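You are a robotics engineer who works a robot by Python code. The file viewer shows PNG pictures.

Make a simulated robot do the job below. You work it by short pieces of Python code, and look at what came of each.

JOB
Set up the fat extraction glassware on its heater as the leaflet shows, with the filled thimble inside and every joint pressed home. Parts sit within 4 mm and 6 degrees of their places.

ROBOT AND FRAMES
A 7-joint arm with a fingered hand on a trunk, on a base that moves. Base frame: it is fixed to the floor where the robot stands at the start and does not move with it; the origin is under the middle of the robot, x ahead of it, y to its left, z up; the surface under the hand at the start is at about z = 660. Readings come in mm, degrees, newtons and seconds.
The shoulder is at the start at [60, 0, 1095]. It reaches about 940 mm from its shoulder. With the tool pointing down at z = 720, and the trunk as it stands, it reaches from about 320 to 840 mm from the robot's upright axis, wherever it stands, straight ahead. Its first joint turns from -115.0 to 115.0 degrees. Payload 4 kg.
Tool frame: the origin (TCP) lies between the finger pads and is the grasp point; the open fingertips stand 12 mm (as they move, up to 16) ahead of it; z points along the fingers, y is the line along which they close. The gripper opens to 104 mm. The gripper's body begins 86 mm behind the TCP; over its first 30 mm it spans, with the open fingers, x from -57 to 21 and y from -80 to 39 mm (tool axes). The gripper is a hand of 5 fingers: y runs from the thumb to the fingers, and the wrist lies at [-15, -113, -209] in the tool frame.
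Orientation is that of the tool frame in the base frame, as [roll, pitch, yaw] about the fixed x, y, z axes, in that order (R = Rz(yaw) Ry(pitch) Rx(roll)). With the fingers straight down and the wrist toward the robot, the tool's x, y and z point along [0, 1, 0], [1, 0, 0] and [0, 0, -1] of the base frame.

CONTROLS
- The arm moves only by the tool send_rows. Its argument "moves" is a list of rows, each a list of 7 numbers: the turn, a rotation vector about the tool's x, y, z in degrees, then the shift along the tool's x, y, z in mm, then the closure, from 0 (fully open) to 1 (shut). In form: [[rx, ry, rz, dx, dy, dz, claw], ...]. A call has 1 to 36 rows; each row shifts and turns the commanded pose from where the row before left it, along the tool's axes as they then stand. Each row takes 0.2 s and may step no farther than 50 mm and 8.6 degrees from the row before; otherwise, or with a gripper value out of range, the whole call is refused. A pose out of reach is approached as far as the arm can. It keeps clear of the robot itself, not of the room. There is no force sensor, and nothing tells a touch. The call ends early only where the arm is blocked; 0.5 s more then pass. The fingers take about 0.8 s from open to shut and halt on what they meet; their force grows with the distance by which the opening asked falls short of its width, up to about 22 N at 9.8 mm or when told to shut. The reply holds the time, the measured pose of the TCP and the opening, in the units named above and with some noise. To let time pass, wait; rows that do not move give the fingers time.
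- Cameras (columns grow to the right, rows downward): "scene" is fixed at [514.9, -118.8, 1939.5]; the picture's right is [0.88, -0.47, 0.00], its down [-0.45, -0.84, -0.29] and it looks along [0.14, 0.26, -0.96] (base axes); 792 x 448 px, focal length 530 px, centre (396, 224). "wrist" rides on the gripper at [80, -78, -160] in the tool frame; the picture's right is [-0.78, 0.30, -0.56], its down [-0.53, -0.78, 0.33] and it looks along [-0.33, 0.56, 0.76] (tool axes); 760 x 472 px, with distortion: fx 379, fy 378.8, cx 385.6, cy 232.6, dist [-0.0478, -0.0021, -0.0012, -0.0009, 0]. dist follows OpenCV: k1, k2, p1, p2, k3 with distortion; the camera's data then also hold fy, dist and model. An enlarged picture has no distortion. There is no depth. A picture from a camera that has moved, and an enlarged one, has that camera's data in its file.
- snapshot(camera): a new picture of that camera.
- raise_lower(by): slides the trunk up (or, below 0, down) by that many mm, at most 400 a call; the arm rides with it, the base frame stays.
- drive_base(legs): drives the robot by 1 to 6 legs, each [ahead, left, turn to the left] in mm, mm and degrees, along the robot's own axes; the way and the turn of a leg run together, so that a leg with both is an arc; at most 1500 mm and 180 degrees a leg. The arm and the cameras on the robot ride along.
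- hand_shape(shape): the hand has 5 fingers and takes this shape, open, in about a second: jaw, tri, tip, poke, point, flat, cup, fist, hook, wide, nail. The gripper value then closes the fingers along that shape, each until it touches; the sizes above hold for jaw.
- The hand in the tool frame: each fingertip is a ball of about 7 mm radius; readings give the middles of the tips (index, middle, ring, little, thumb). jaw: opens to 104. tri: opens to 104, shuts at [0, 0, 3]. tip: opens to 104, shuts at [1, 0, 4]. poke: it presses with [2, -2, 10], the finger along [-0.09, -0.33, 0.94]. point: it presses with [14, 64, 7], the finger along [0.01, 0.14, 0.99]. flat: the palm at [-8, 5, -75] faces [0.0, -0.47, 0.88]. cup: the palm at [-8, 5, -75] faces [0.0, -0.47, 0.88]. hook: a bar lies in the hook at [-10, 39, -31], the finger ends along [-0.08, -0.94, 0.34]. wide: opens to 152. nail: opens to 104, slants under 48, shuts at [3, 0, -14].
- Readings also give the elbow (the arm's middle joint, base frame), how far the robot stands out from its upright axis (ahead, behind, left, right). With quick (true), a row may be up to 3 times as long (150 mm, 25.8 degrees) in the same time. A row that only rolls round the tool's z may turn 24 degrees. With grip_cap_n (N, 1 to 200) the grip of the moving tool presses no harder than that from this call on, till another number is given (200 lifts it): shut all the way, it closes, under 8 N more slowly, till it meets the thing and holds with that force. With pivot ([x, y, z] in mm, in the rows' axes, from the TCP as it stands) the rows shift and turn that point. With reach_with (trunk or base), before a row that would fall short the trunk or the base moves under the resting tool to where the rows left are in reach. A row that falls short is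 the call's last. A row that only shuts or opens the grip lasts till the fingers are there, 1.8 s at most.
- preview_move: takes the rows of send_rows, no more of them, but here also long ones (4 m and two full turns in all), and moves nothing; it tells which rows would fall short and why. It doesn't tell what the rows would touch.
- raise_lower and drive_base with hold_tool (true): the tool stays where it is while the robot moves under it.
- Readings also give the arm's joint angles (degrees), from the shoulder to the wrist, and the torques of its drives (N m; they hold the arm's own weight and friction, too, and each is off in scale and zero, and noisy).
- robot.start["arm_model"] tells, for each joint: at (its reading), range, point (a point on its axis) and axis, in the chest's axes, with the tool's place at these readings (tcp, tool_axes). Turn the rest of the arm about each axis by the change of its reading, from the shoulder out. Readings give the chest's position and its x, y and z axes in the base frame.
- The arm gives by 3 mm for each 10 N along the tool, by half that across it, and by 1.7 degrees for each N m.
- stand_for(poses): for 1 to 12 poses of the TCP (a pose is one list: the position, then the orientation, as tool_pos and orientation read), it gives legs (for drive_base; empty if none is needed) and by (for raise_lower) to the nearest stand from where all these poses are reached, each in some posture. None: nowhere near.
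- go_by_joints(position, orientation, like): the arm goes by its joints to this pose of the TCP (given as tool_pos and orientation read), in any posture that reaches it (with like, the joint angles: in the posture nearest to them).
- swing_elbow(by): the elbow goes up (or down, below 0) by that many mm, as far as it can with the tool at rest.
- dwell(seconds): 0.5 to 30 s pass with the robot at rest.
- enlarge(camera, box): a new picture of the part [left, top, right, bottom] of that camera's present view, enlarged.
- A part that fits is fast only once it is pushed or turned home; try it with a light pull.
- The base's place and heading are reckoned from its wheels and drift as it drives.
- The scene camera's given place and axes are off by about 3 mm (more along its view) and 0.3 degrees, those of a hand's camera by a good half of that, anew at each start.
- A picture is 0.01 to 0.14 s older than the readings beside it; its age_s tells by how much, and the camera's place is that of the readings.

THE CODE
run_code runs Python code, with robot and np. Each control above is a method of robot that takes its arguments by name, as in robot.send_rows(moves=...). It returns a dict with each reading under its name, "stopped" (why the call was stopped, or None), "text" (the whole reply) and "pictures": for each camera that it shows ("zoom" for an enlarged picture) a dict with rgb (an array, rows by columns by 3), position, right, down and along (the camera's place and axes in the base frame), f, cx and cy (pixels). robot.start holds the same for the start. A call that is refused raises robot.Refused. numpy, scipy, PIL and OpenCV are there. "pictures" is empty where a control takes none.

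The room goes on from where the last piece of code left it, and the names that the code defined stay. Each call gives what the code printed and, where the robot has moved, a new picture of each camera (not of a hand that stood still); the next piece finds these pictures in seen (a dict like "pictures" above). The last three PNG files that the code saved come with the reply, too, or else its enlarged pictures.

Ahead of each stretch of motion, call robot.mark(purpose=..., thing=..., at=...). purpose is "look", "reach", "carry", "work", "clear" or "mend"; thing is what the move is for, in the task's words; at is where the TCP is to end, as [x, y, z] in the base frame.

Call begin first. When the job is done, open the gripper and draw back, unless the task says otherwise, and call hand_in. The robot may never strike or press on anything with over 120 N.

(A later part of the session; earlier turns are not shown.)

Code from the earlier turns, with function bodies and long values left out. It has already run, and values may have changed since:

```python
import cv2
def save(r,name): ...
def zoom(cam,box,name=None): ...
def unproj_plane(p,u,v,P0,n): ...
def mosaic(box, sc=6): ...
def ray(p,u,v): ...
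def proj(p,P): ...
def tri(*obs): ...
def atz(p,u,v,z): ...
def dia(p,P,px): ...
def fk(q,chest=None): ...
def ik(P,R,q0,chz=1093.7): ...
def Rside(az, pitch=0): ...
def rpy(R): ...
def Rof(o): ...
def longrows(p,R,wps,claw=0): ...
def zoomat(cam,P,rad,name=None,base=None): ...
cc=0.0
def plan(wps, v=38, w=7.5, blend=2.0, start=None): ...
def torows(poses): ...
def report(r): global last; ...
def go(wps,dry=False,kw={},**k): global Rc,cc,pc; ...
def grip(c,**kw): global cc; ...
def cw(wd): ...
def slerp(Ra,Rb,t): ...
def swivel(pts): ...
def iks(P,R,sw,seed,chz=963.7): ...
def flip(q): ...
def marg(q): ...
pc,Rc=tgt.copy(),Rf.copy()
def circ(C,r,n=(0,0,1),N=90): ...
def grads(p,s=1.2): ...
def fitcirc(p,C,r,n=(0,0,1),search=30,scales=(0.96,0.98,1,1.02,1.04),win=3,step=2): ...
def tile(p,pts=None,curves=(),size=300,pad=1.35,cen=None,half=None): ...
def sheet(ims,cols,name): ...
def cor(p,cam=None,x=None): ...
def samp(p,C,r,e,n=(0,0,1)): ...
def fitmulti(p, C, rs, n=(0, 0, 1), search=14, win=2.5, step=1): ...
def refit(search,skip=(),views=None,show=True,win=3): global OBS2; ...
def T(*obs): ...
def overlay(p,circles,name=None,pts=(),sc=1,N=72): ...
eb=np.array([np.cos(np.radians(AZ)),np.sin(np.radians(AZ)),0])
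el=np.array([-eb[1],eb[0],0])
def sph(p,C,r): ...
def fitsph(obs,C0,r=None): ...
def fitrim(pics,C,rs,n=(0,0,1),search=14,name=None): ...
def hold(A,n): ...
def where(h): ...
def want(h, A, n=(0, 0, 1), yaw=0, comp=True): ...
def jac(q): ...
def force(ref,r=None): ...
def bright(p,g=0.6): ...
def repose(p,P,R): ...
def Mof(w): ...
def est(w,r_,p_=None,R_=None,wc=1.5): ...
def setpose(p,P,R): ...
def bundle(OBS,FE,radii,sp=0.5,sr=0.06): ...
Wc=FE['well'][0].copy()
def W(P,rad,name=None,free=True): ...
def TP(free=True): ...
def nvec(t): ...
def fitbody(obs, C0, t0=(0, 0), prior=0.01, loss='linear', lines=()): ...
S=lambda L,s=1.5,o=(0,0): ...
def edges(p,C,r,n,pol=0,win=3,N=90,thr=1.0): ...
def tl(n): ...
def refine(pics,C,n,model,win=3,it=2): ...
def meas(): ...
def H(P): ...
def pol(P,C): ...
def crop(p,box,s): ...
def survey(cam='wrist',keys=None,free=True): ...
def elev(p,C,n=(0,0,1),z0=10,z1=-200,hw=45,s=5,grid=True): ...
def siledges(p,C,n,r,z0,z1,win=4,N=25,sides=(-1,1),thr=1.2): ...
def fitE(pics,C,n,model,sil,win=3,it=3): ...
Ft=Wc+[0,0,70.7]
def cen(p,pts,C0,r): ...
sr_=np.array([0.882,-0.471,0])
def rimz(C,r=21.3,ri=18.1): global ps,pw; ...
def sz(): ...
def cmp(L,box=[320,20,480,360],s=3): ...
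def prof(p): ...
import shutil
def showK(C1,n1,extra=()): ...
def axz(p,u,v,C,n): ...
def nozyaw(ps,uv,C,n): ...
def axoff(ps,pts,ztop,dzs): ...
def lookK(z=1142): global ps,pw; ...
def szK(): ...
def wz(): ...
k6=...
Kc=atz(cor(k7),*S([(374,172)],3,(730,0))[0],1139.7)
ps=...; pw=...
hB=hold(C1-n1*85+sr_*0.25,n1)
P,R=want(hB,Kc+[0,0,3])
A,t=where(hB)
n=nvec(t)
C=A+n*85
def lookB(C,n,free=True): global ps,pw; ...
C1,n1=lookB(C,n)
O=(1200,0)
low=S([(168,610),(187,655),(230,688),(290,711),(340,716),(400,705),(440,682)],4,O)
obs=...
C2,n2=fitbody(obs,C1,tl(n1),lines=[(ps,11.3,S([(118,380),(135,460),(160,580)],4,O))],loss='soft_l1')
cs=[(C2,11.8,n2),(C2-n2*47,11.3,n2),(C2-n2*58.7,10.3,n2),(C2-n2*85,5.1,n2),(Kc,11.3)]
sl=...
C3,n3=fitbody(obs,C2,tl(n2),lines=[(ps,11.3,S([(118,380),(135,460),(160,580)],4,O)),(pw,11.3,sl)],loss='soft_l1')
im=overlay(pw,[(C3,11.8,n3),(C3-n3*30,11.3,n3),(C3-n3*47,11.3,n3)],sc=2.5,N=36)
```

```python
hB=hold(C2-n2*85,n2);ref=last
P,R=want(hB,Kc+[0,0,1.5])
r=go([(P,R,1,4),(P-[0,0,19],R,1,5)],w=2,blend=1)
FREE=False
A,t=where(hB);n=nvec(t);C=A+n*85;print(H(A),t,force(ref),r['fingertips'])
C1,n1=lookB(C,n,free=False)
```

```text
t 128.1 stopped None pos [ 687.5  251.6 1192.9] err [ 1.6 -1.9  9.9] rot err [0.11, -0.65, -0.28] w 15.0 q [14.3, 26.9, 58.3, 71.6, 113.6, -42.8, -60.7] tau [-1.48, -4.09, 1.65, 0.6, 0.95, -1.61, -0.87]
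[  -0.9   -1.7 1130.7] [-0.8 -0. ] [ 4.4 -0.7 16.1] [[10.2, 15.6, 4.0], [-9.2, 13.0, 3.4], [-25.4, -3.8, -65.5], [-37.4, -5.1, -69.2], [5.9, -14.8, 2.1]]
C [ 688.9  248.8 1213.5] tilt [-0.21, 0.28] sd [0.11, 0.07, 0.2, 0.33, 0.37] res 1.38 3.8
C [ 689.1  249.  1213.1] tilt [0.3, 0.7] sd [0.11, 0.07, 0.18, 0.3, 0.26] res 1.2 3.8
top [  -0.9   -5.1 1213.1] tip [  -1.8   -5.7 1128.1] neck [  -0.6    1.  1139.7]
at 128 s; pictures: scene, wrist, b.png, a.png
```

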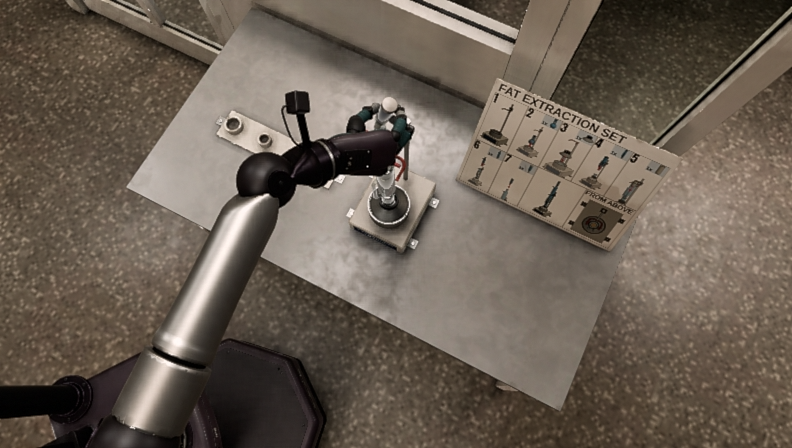

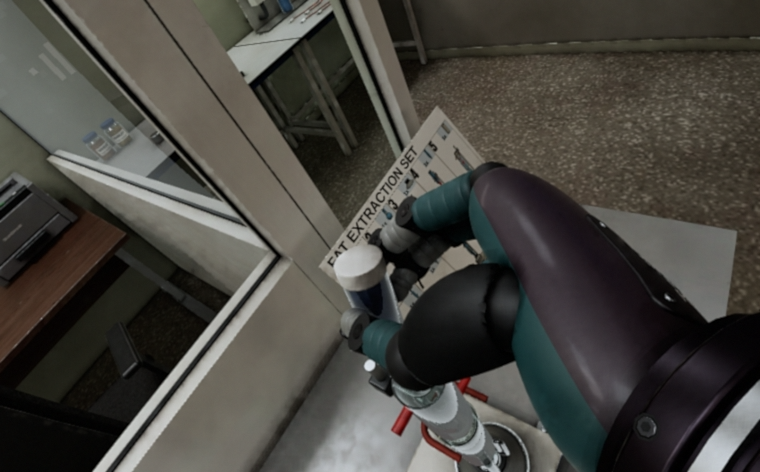

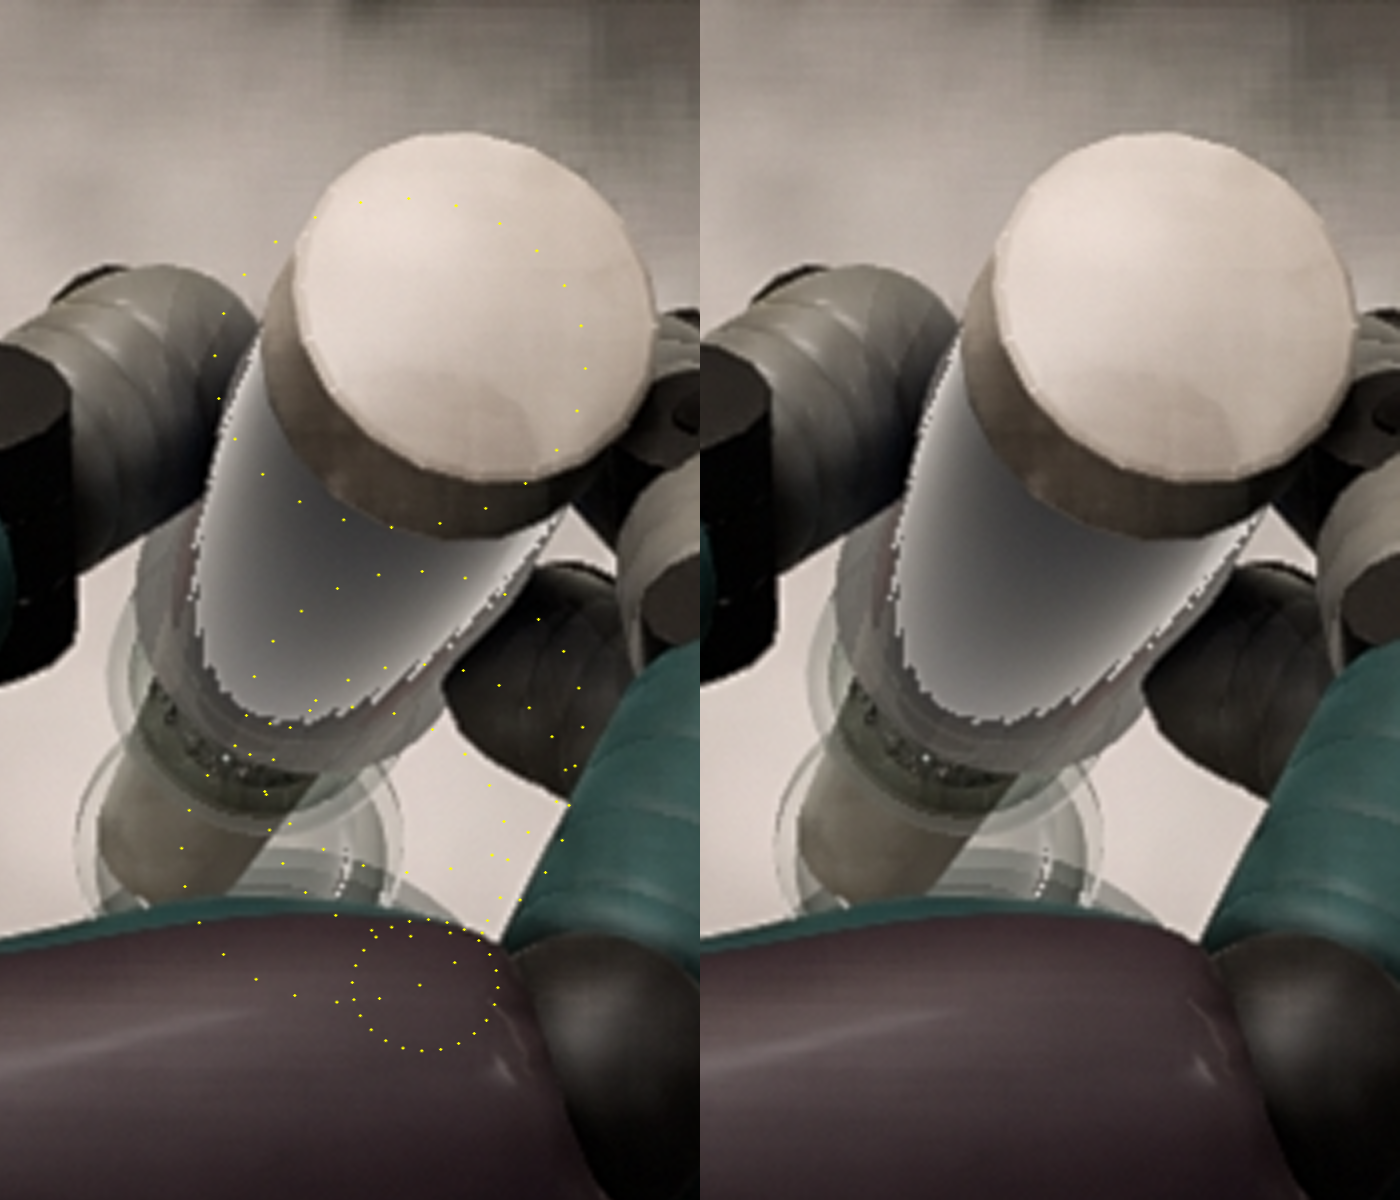

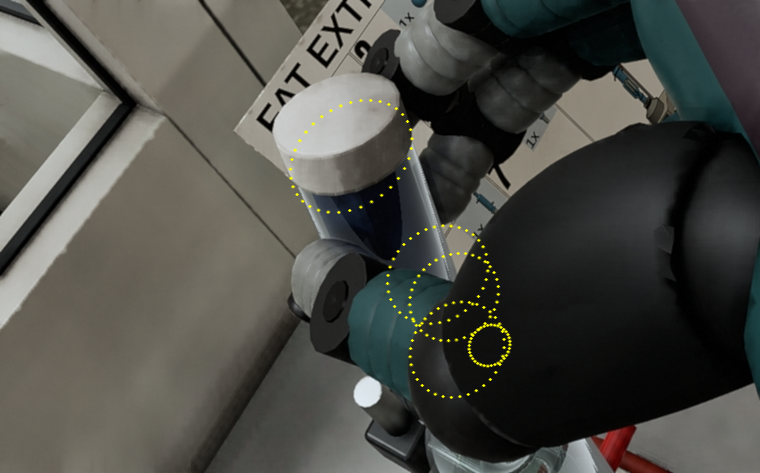

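```python
robot.mark(purpose='mend',thing='drying tube',at=list(map(float,pc+[0,0,22])))
r=go([(pc+[0,0,22],None,1,6)],blend=1)
FREE=True
print(force(ref),r['fingertips'])
C=Kc+[0,0,88]
pw=W(C-[0,0,25],45);ps=zoom('scene',[320,92,452,166])
save(overlay(ps,[(Kc,11.3)],sc=4,N=24)[0:1200,1100:2000],'b.png');save(crop(pw,[200,0,620,473],2.5),'a.png')
overlay(zoom('scene',[310,115,470,225]),[(Wc,50),(Kc,11.3),(Wc*[1,1,0]+[0,0,980],21.3),(Ft,16)],'c.png',sc=1.8,N=24);
```

```text
t 129.7 stopped None pos [ 687.2  254.  1204.3] err [ 1.3  0.5 -0.7] rot err [-0.16, 0.1, -0.2] w 13.9 q [13.7, 27.4, 59.4, 68.6, 115.2, -45.7, -63.8] tau [0.75, -13.05, 2.83, -7.65, -0.62, 0.95, -0.05]
[-0.4 -0.4 -0.6] [[7.8, 10.7, 4.1], [-8.4, 16.4, 4.0], [-25.4, -3.8, -65.5], [-37.4, -5.1, -69.2], [-6.1, -15.4, 1.8]]
at 131 s; pictures: scene, wrist, b.png, a.png, c.png
```

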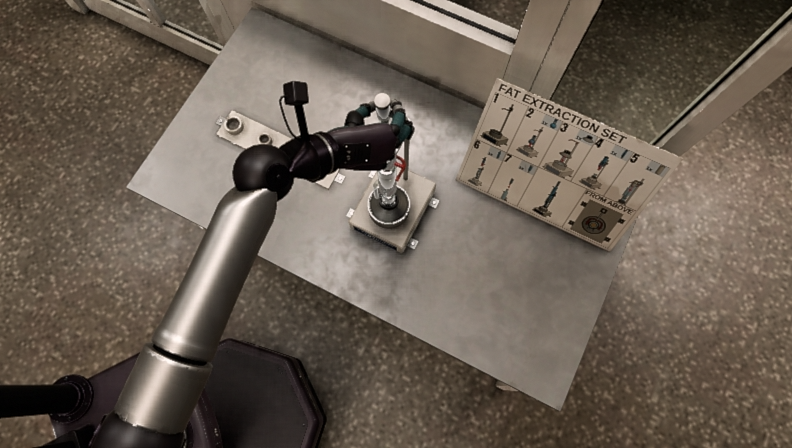

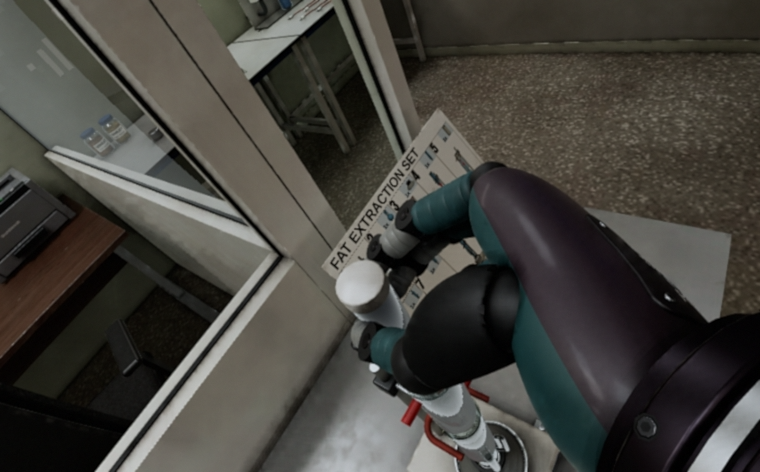

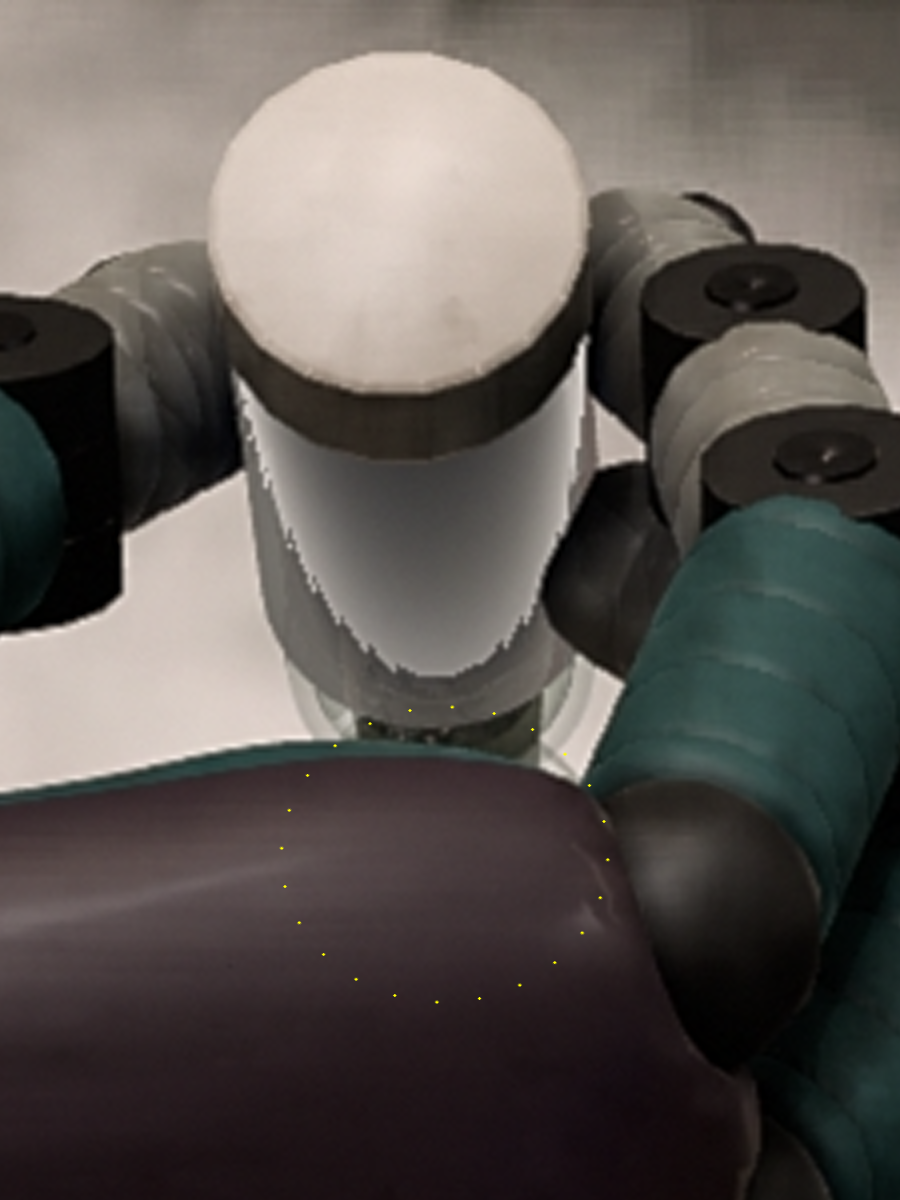

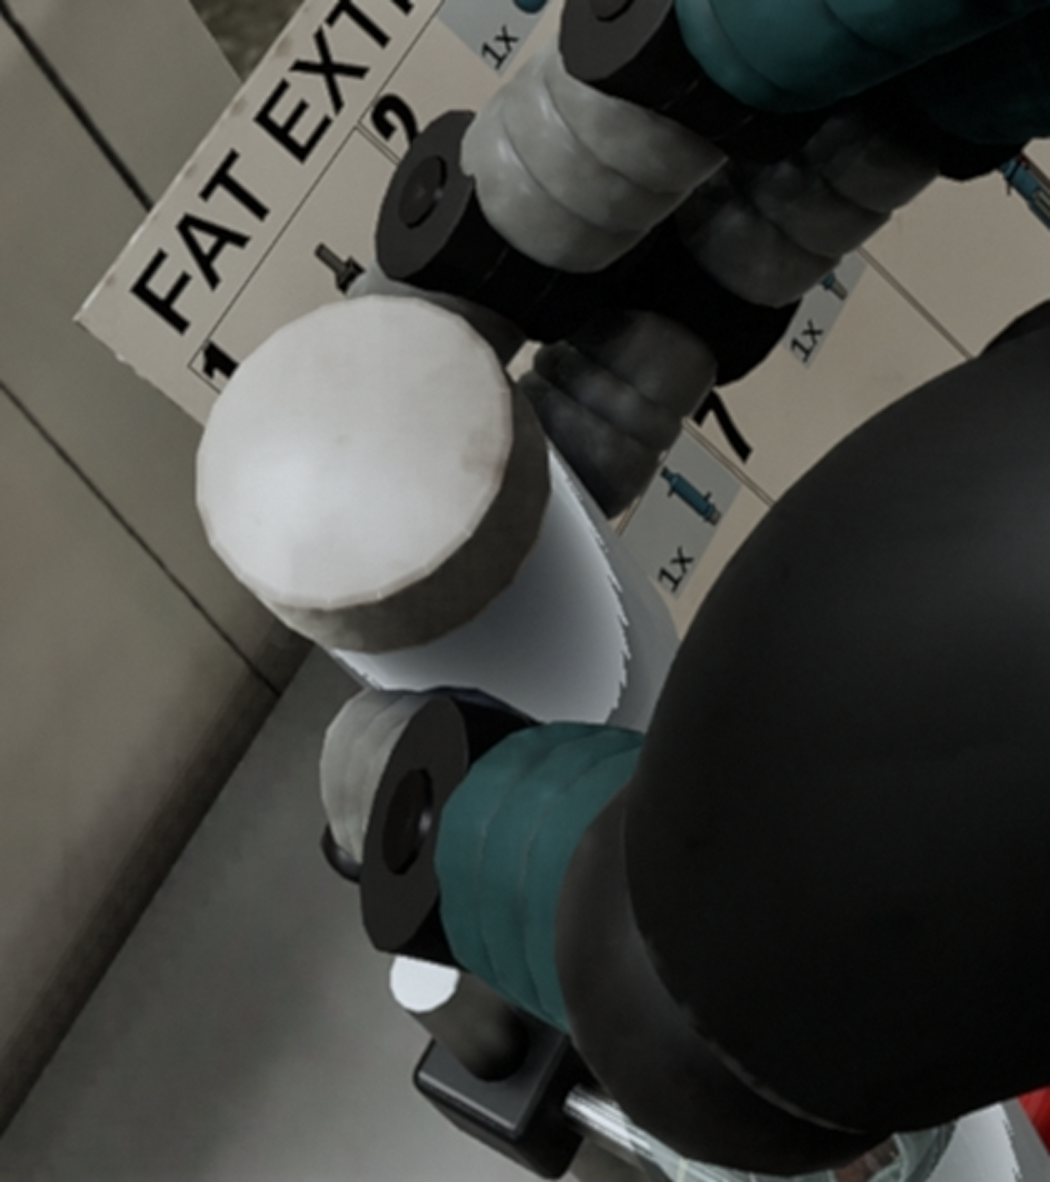

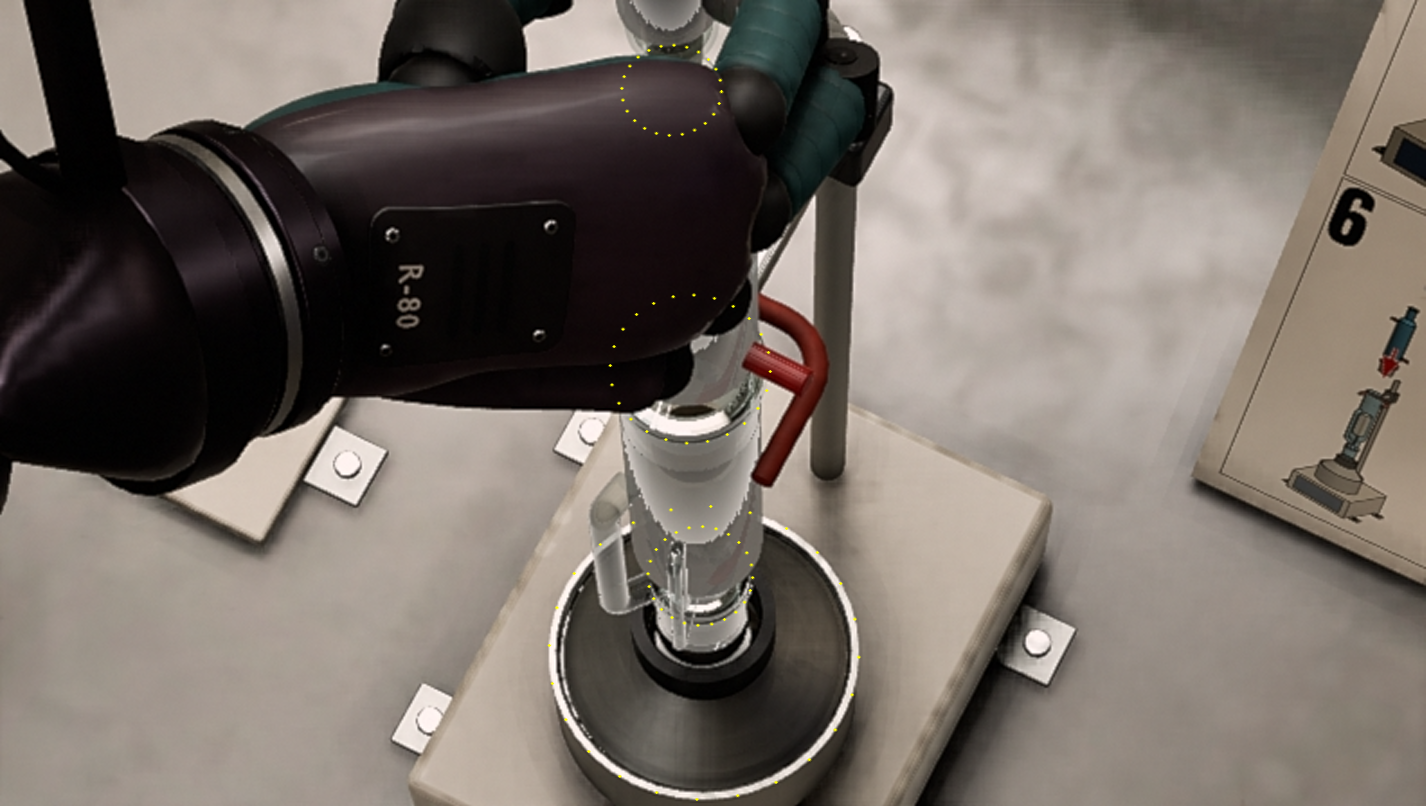

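```python
O=(1100,0)
cap=S([(208,220),(250,120),(330,63),(400,51),(500,78),(570,150),(588,225),(540,335),(400,394),(270,345)],4,O)
low=S([(263,600),(285,655),(330,698),(390,723),(440,727),(500,712),(545,683)],4,O)
bd=S([(288,675),(305,712),(330,740),(590,690),(575,730)],4,O)
Sw=lambda L:S(L,2.5,(500,0))
capw=Sw([(197,470),(225,385),(300,315),(380,294),(460,310),(505,365),(512,440),(470,535),(390,595),(310,607),(235,570)])
obs=[(ps,11.8,0,cap),(ps,11.3,-47,low),(ps,10.3,-58.7,bd),(pw,11.8,0,capw)]
lines=[(ps,11.3,S([(234,380),(247,480),(260,580),(592,400),(596,450)],4,O)),(pw,11.3,Sw([(553,450),(610,530),(675,625),(335,655),(370,688)]))]
C2,n2=fitbody(obs,Kc+[0,0,88],(0,0),lines=lines,loss='soft_l1')
print('top',H(C2),'tip',H(C2-n2*85),'neck',H(Kc))
cs=[(C2,11.8,n2),(C2-n2*47,11.3,n2),(C2-n2*58.7,10.3,n2),(C2-n2*85,5.1,n2),(Kc,11.3),(Kc,8.3)]
save(overlay(ps,cs,sc=4,N=24)[0:1100,1100:2000],'b.png');overlay(pw,cs,'a.png',N=36)
# has the stack shifted?
k8=zoom('scene',[323,150,455,224]);print(k8['cx'],k8['cy'])
kk=zoom('scene',[310,115,470,225]);cmp([k6,kk],box=[320,170,470,400],s=5);shutil.copy('b.png','c.png')
save(overlay(ps,cs,sc=4,N=24)[0:1100,1100:2000],'b.png')
```

```text
C [ 683.8  253.4 1226.1] tilt [-2.89, -0.77] sd [0.23, 0.11, 0.27, 0.29, 0.29] res 1.3 9.3
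top [  -2.6    1.5 1226.1] tip [   1.5   -0.  1141.2] neck [  -0.6    1.  1139.7]
438.0 446.0
at 131 s; pictures: a.png, c.png, b.png
```

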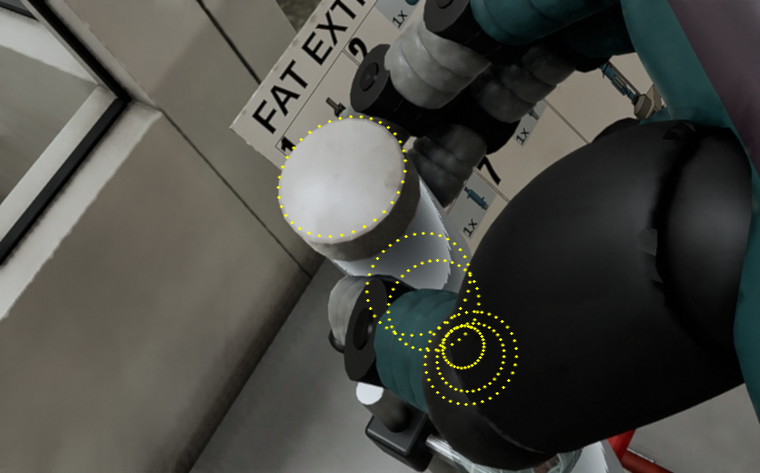

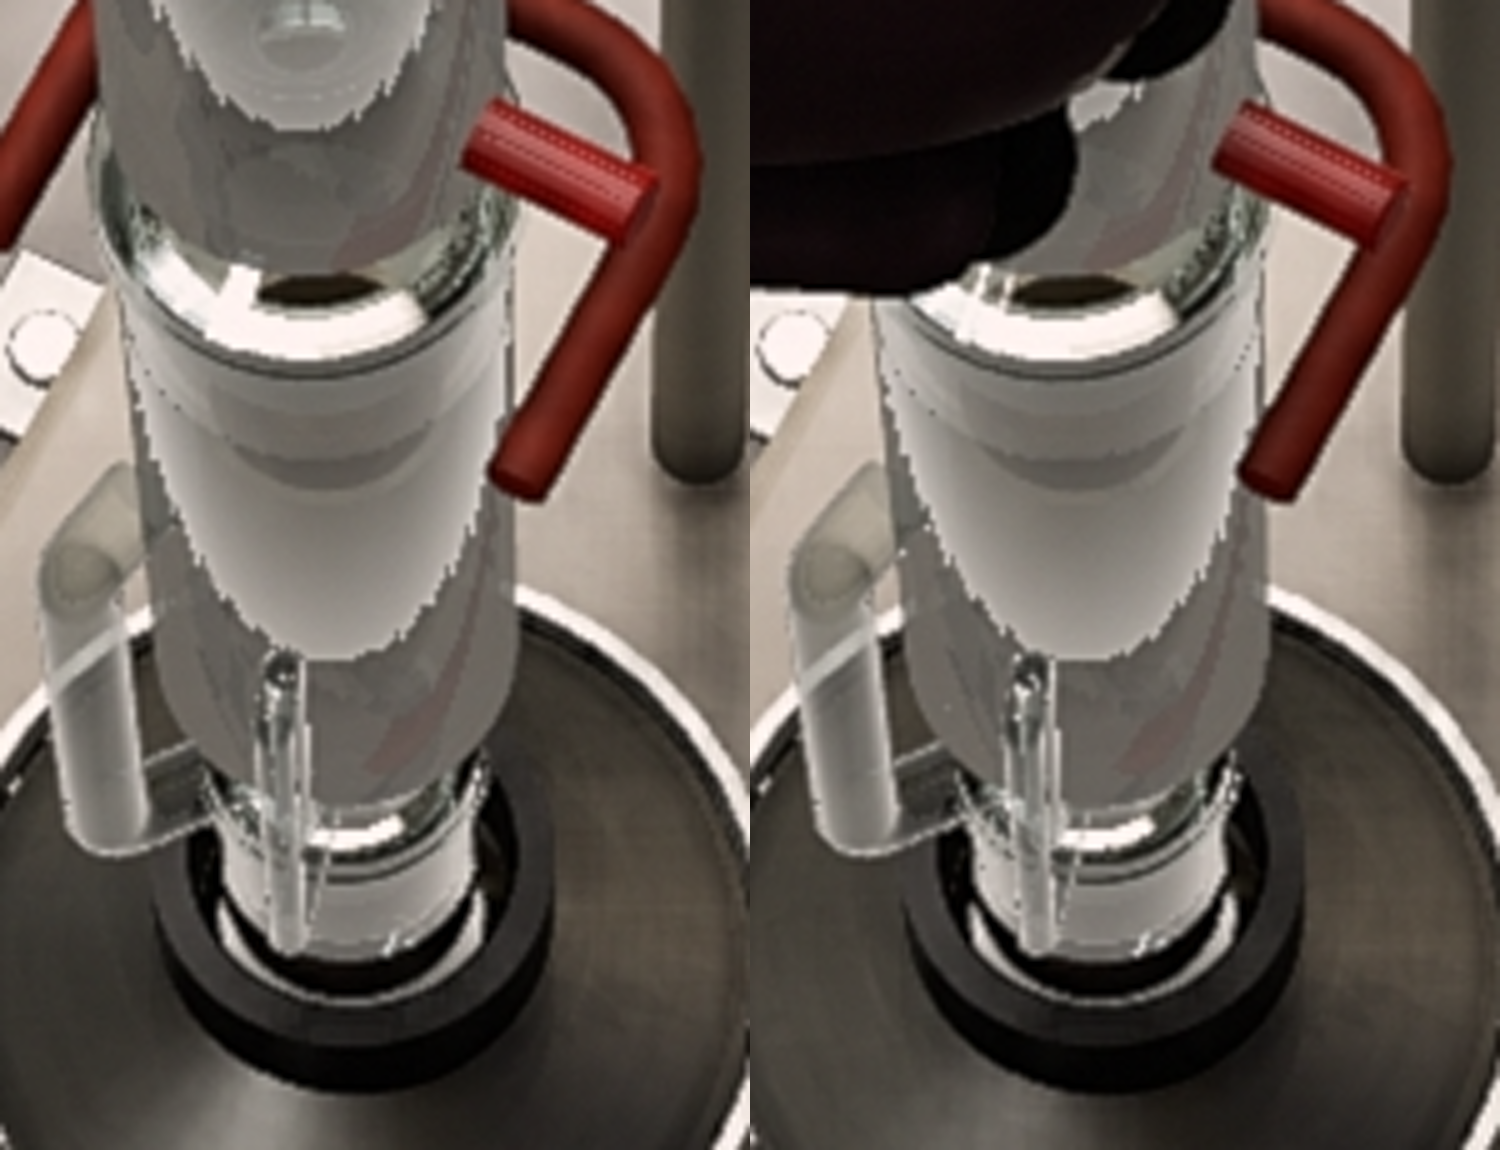

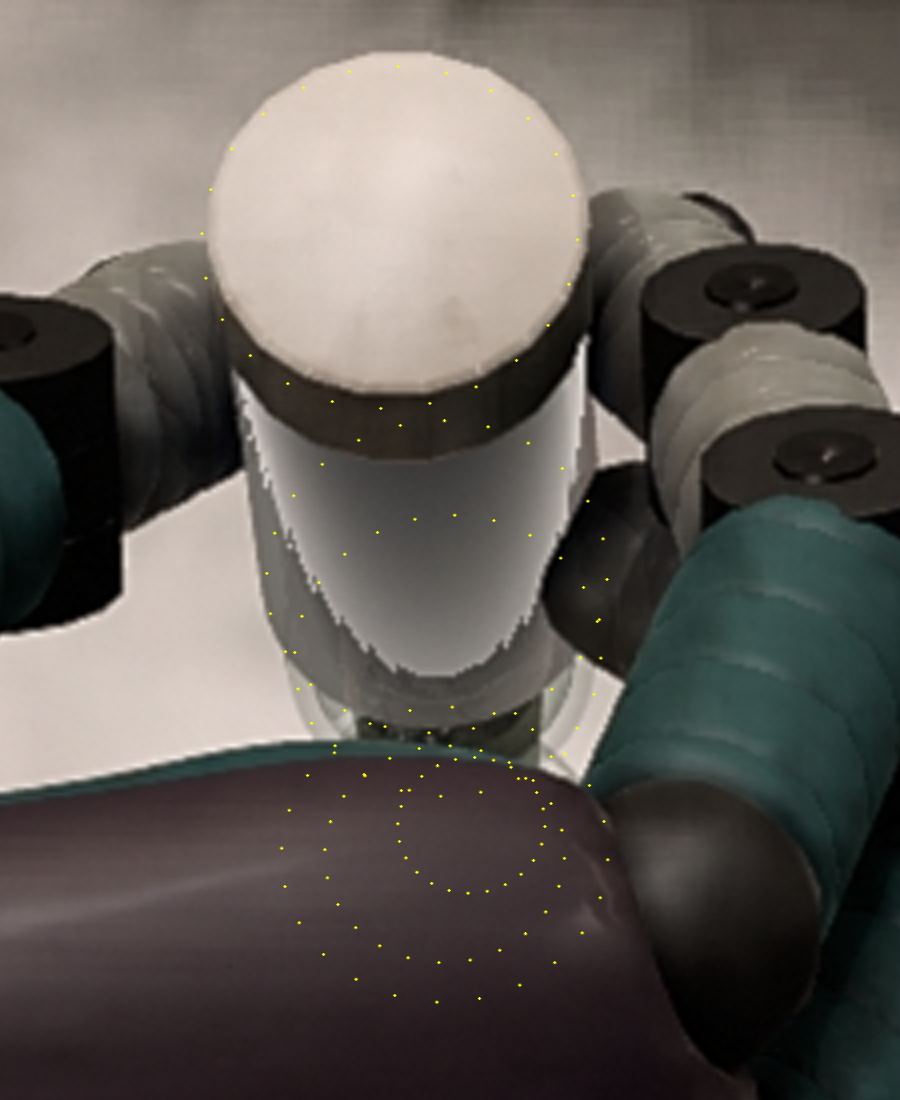

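```python
print(pc, cc)
print(last['text'][:1500])
p=zoom('scene',[320,92,452,166],'a.png')
```

```text
[ 685.9  253.5 1205. ] 1.0
t: 129.7
tool_pos: [687.2, 254.0, 1204.3]
orientation: [-178.2, -55.5, 48.4]
gripper_width: 13.9
shape: tri
fingertips: [[7.8, 10.7, 4.1], [-8.4, 16.4, 4.0], [-25.4, -3.8, -65.5], [-37.4, -5.1, -69.2], [-6.1, -15.4, 1.8]]
joint angles: [13.7, 27.4, 59.4, 68.6, 115.2, -45.7, -63.8]
joint torques: [0.75, -13.05, 2.83, -7.65, -0.62, 0.95, -0.05]
elbow: [215.7, -40.1, 1276.3]
joints allow a turn about the tool's z of: [60.0, -170.0]
trunk travel left (down, up): [-545.0, 445.0]
robot x, y, heading: [0.7, -3.2, 0.3]
stands out: [715.0, 276.0, 276.0, 276.0]
chest position: [2.4, 0.4, 965.7]
chest axes: [[1.0, 0.0, -0.0015], [0.0, 1.0, -0.001], [0.0015, 0.001, 1.0]]
at 131 s; pictures: a.png
```

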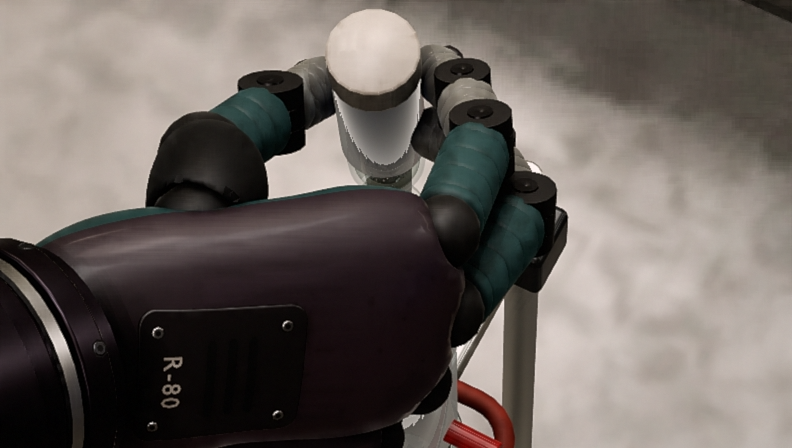

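```python
print(Kc,C2,n2)
w=robot.snapshot(camera='wrist')['pictures']['wrist']
save(w['rgb'],'a.png')
pw=W(Kc+np.array([0,0,25.]),60,'b.png')
```

```text
[ 685.8  254.2 1139.7] [ 683.8  253.4 1226.1] [-0.1 -0.   1. ]
at 131 s; pictures: a.png, b.png
```

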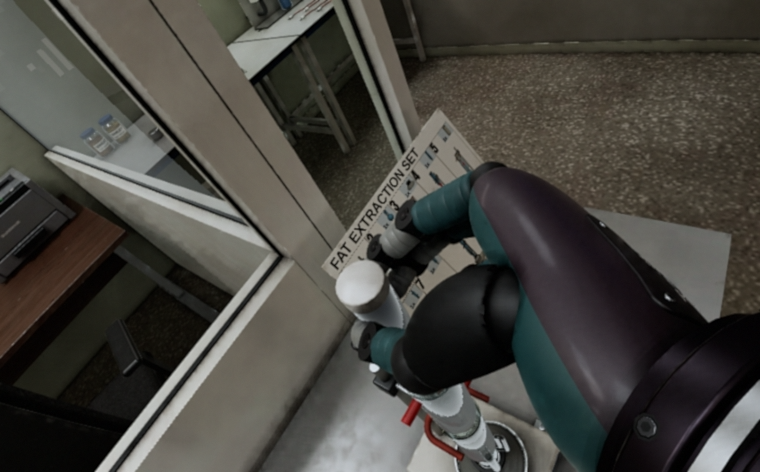

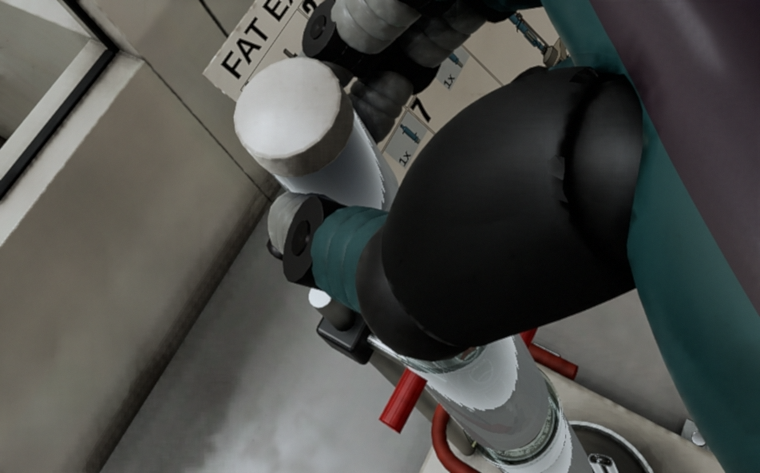

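```python
robot.mark(purpose='carry',thing='drying tube',at=[685,253.5,1180])
P1=pc+eb*(-0.9)+el*0.4
go([(P1+[0,0,-1.5],None,1.0,2),(P1+[0,0,-7],None,1.0,2)])
print(force(ref), last['fingertips'])
ps=zoom('scene',[320,92,452,166],'a.png')
pw=W(Kc+np.array([0,0,25.]),60,'b.png')
```

```text
t 132.5 stopped None pos [ 687.5  254.  1197.6] err [ 2.5  0.7 -0.4] rot err [-0.16, 0.1, -0.2] w 14.1 q [14.0, 27.2, 59.1, 70.0, 114.7, -44.8, -62.7] tau [-0.01, -12.07, 2.72, -8.06, -0.69, 0.73, -0.12]
[-0.7 -0.1  0. ] [[9.4, 11.8, 3.9], [-8.6, 13.3, 3.0], [-25.4, -3.8, -65.5], [-37.4, -5.1, -69.2], [1.1, -16.5, 3.9]]
at 132 s; pictures: scene, wrist, a.png, b.png
```

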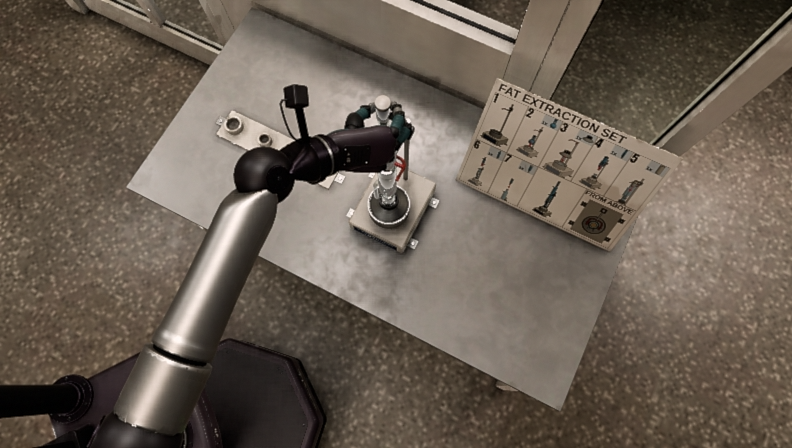

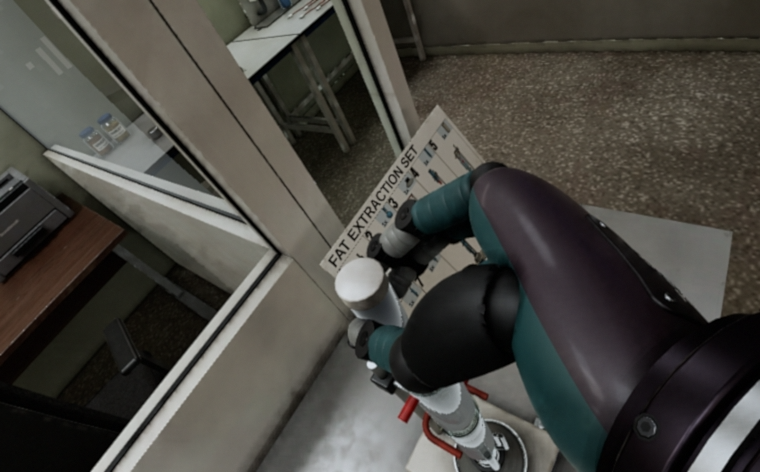

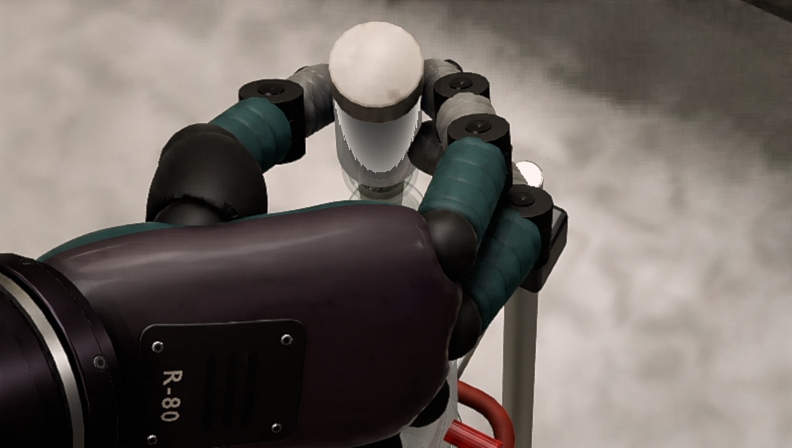

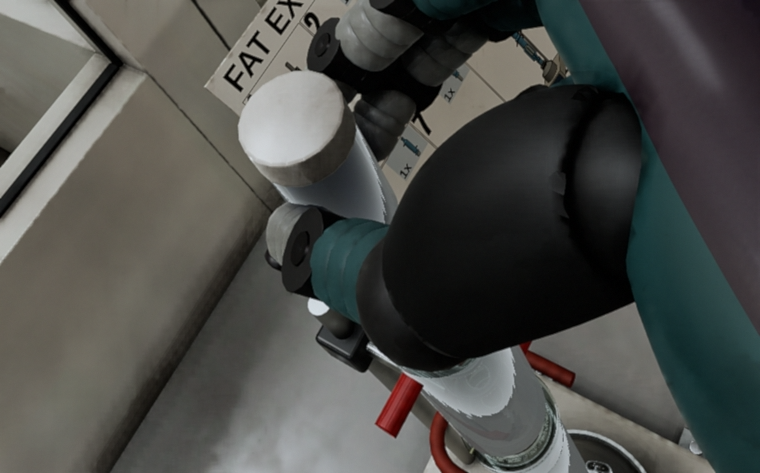

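```python
C3,n3=lookB(np.array([685.0,253.0,1219.5]),np.array([0,0,1.]))
```

```text
C [ 685.2  254.1 1222.7] tilt [0.26, -0.8] sd [0.08, 0.04, 0.13, 0.18, 0.23] res 0.97 6.0
C [ 685.2  254.1 1222.7] tilt [-0.03, -1.51] sd [0.08, 0.04, 0.12, 0.16, 0.14] res 0.76 4.9
top [  -1.2    1.3 1222.7] tip [   0.1    3.1 1137.8] neck [  -0.6    1.  1139.7]
at 132 s; pictures: b.png, a.png
```

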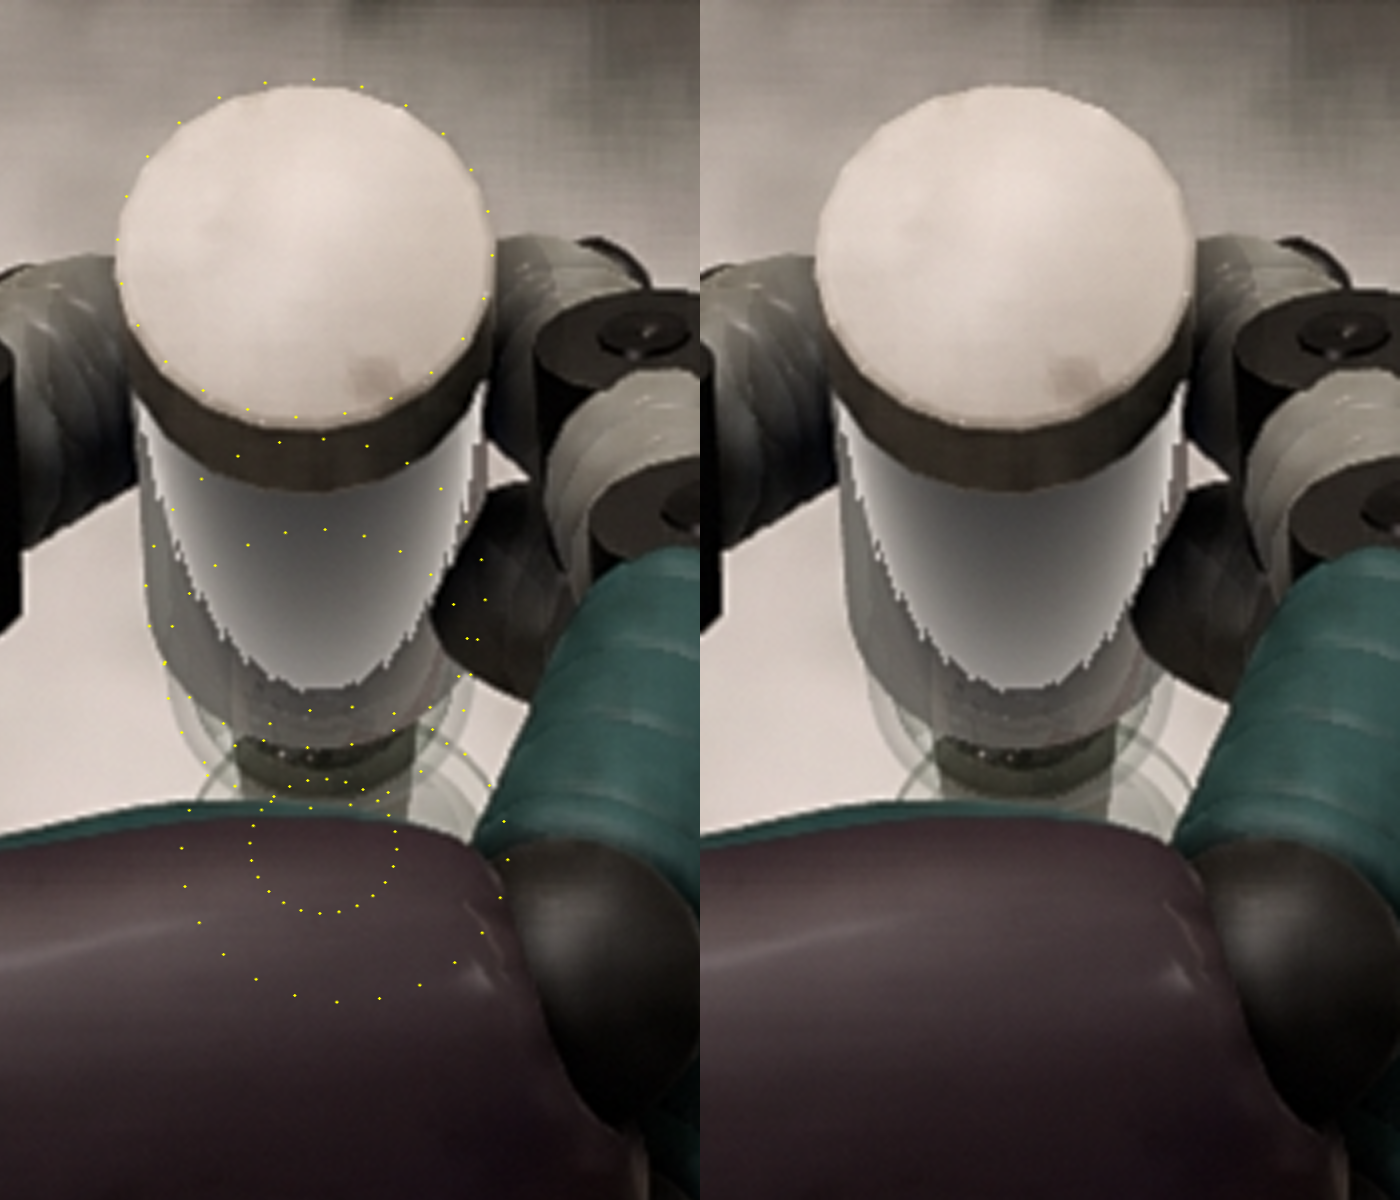

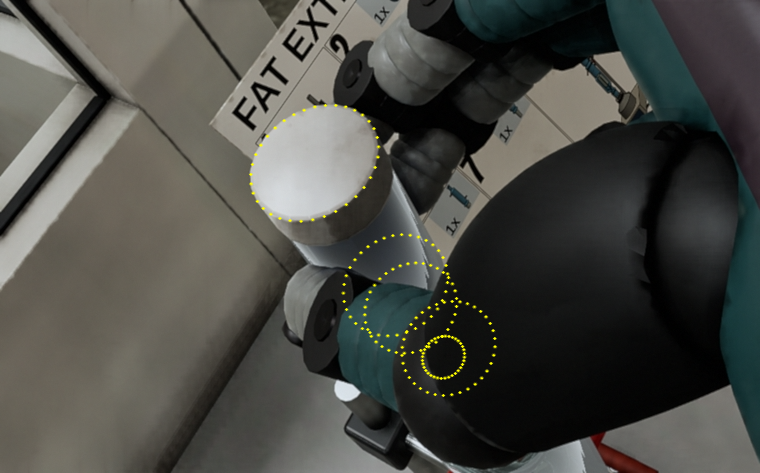

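```python
P1=pc+sr_*1.0
go([(P1+[0,0,-1],None,1.0,2),(P1+[0,0,-8],None,1.0,2)])
print(force(ref), last['fingertips'])
C3,n3=lookB(C3+[0.9,-0.5,-8],np.array([0,0,1.]))
```

```text
t 134.0 stopped None pos [ 686.4  253.7 1191. ] err [0.5 0.8 1. ] rot err [-0.16, 0.1, -0.2] w 14.5 q [14.2, 27.1, 58.7, 71.3, 114.0, -43.8, -61.4] tau [0.67, -12.91, 2.53, -7.72, -0.7, 0.95, -0.05]
[-1.1 -0.4 -0.5] [[9.0, 12.5, 4.1], [-8.9, 13.1, 3.8], [-25.4, -3.8, -65.5], [-37.4, -5.1, -69.2], [1.9, -17.6, 3.6]]
C [ 686.6  252.9 1214.6] tilt [0.2, 0.15] sd [0.09, 0.05, 0.12, 0.28, 0.24] res 1.26 3.8
C [ 686.6  252.9 1214.5] tilt [0.58, 0.59] sd [0.08, 0.05, 0.12, 0.29, 0.21] res 1.18 4.0
top [  -0.7   -0.5 1214.5] tip [  -1.9   -0.7 1129.5] neck [  -0.6    1.  1139.7]
at 134 s; pictures: scene, wrist, b.png, a.png
```

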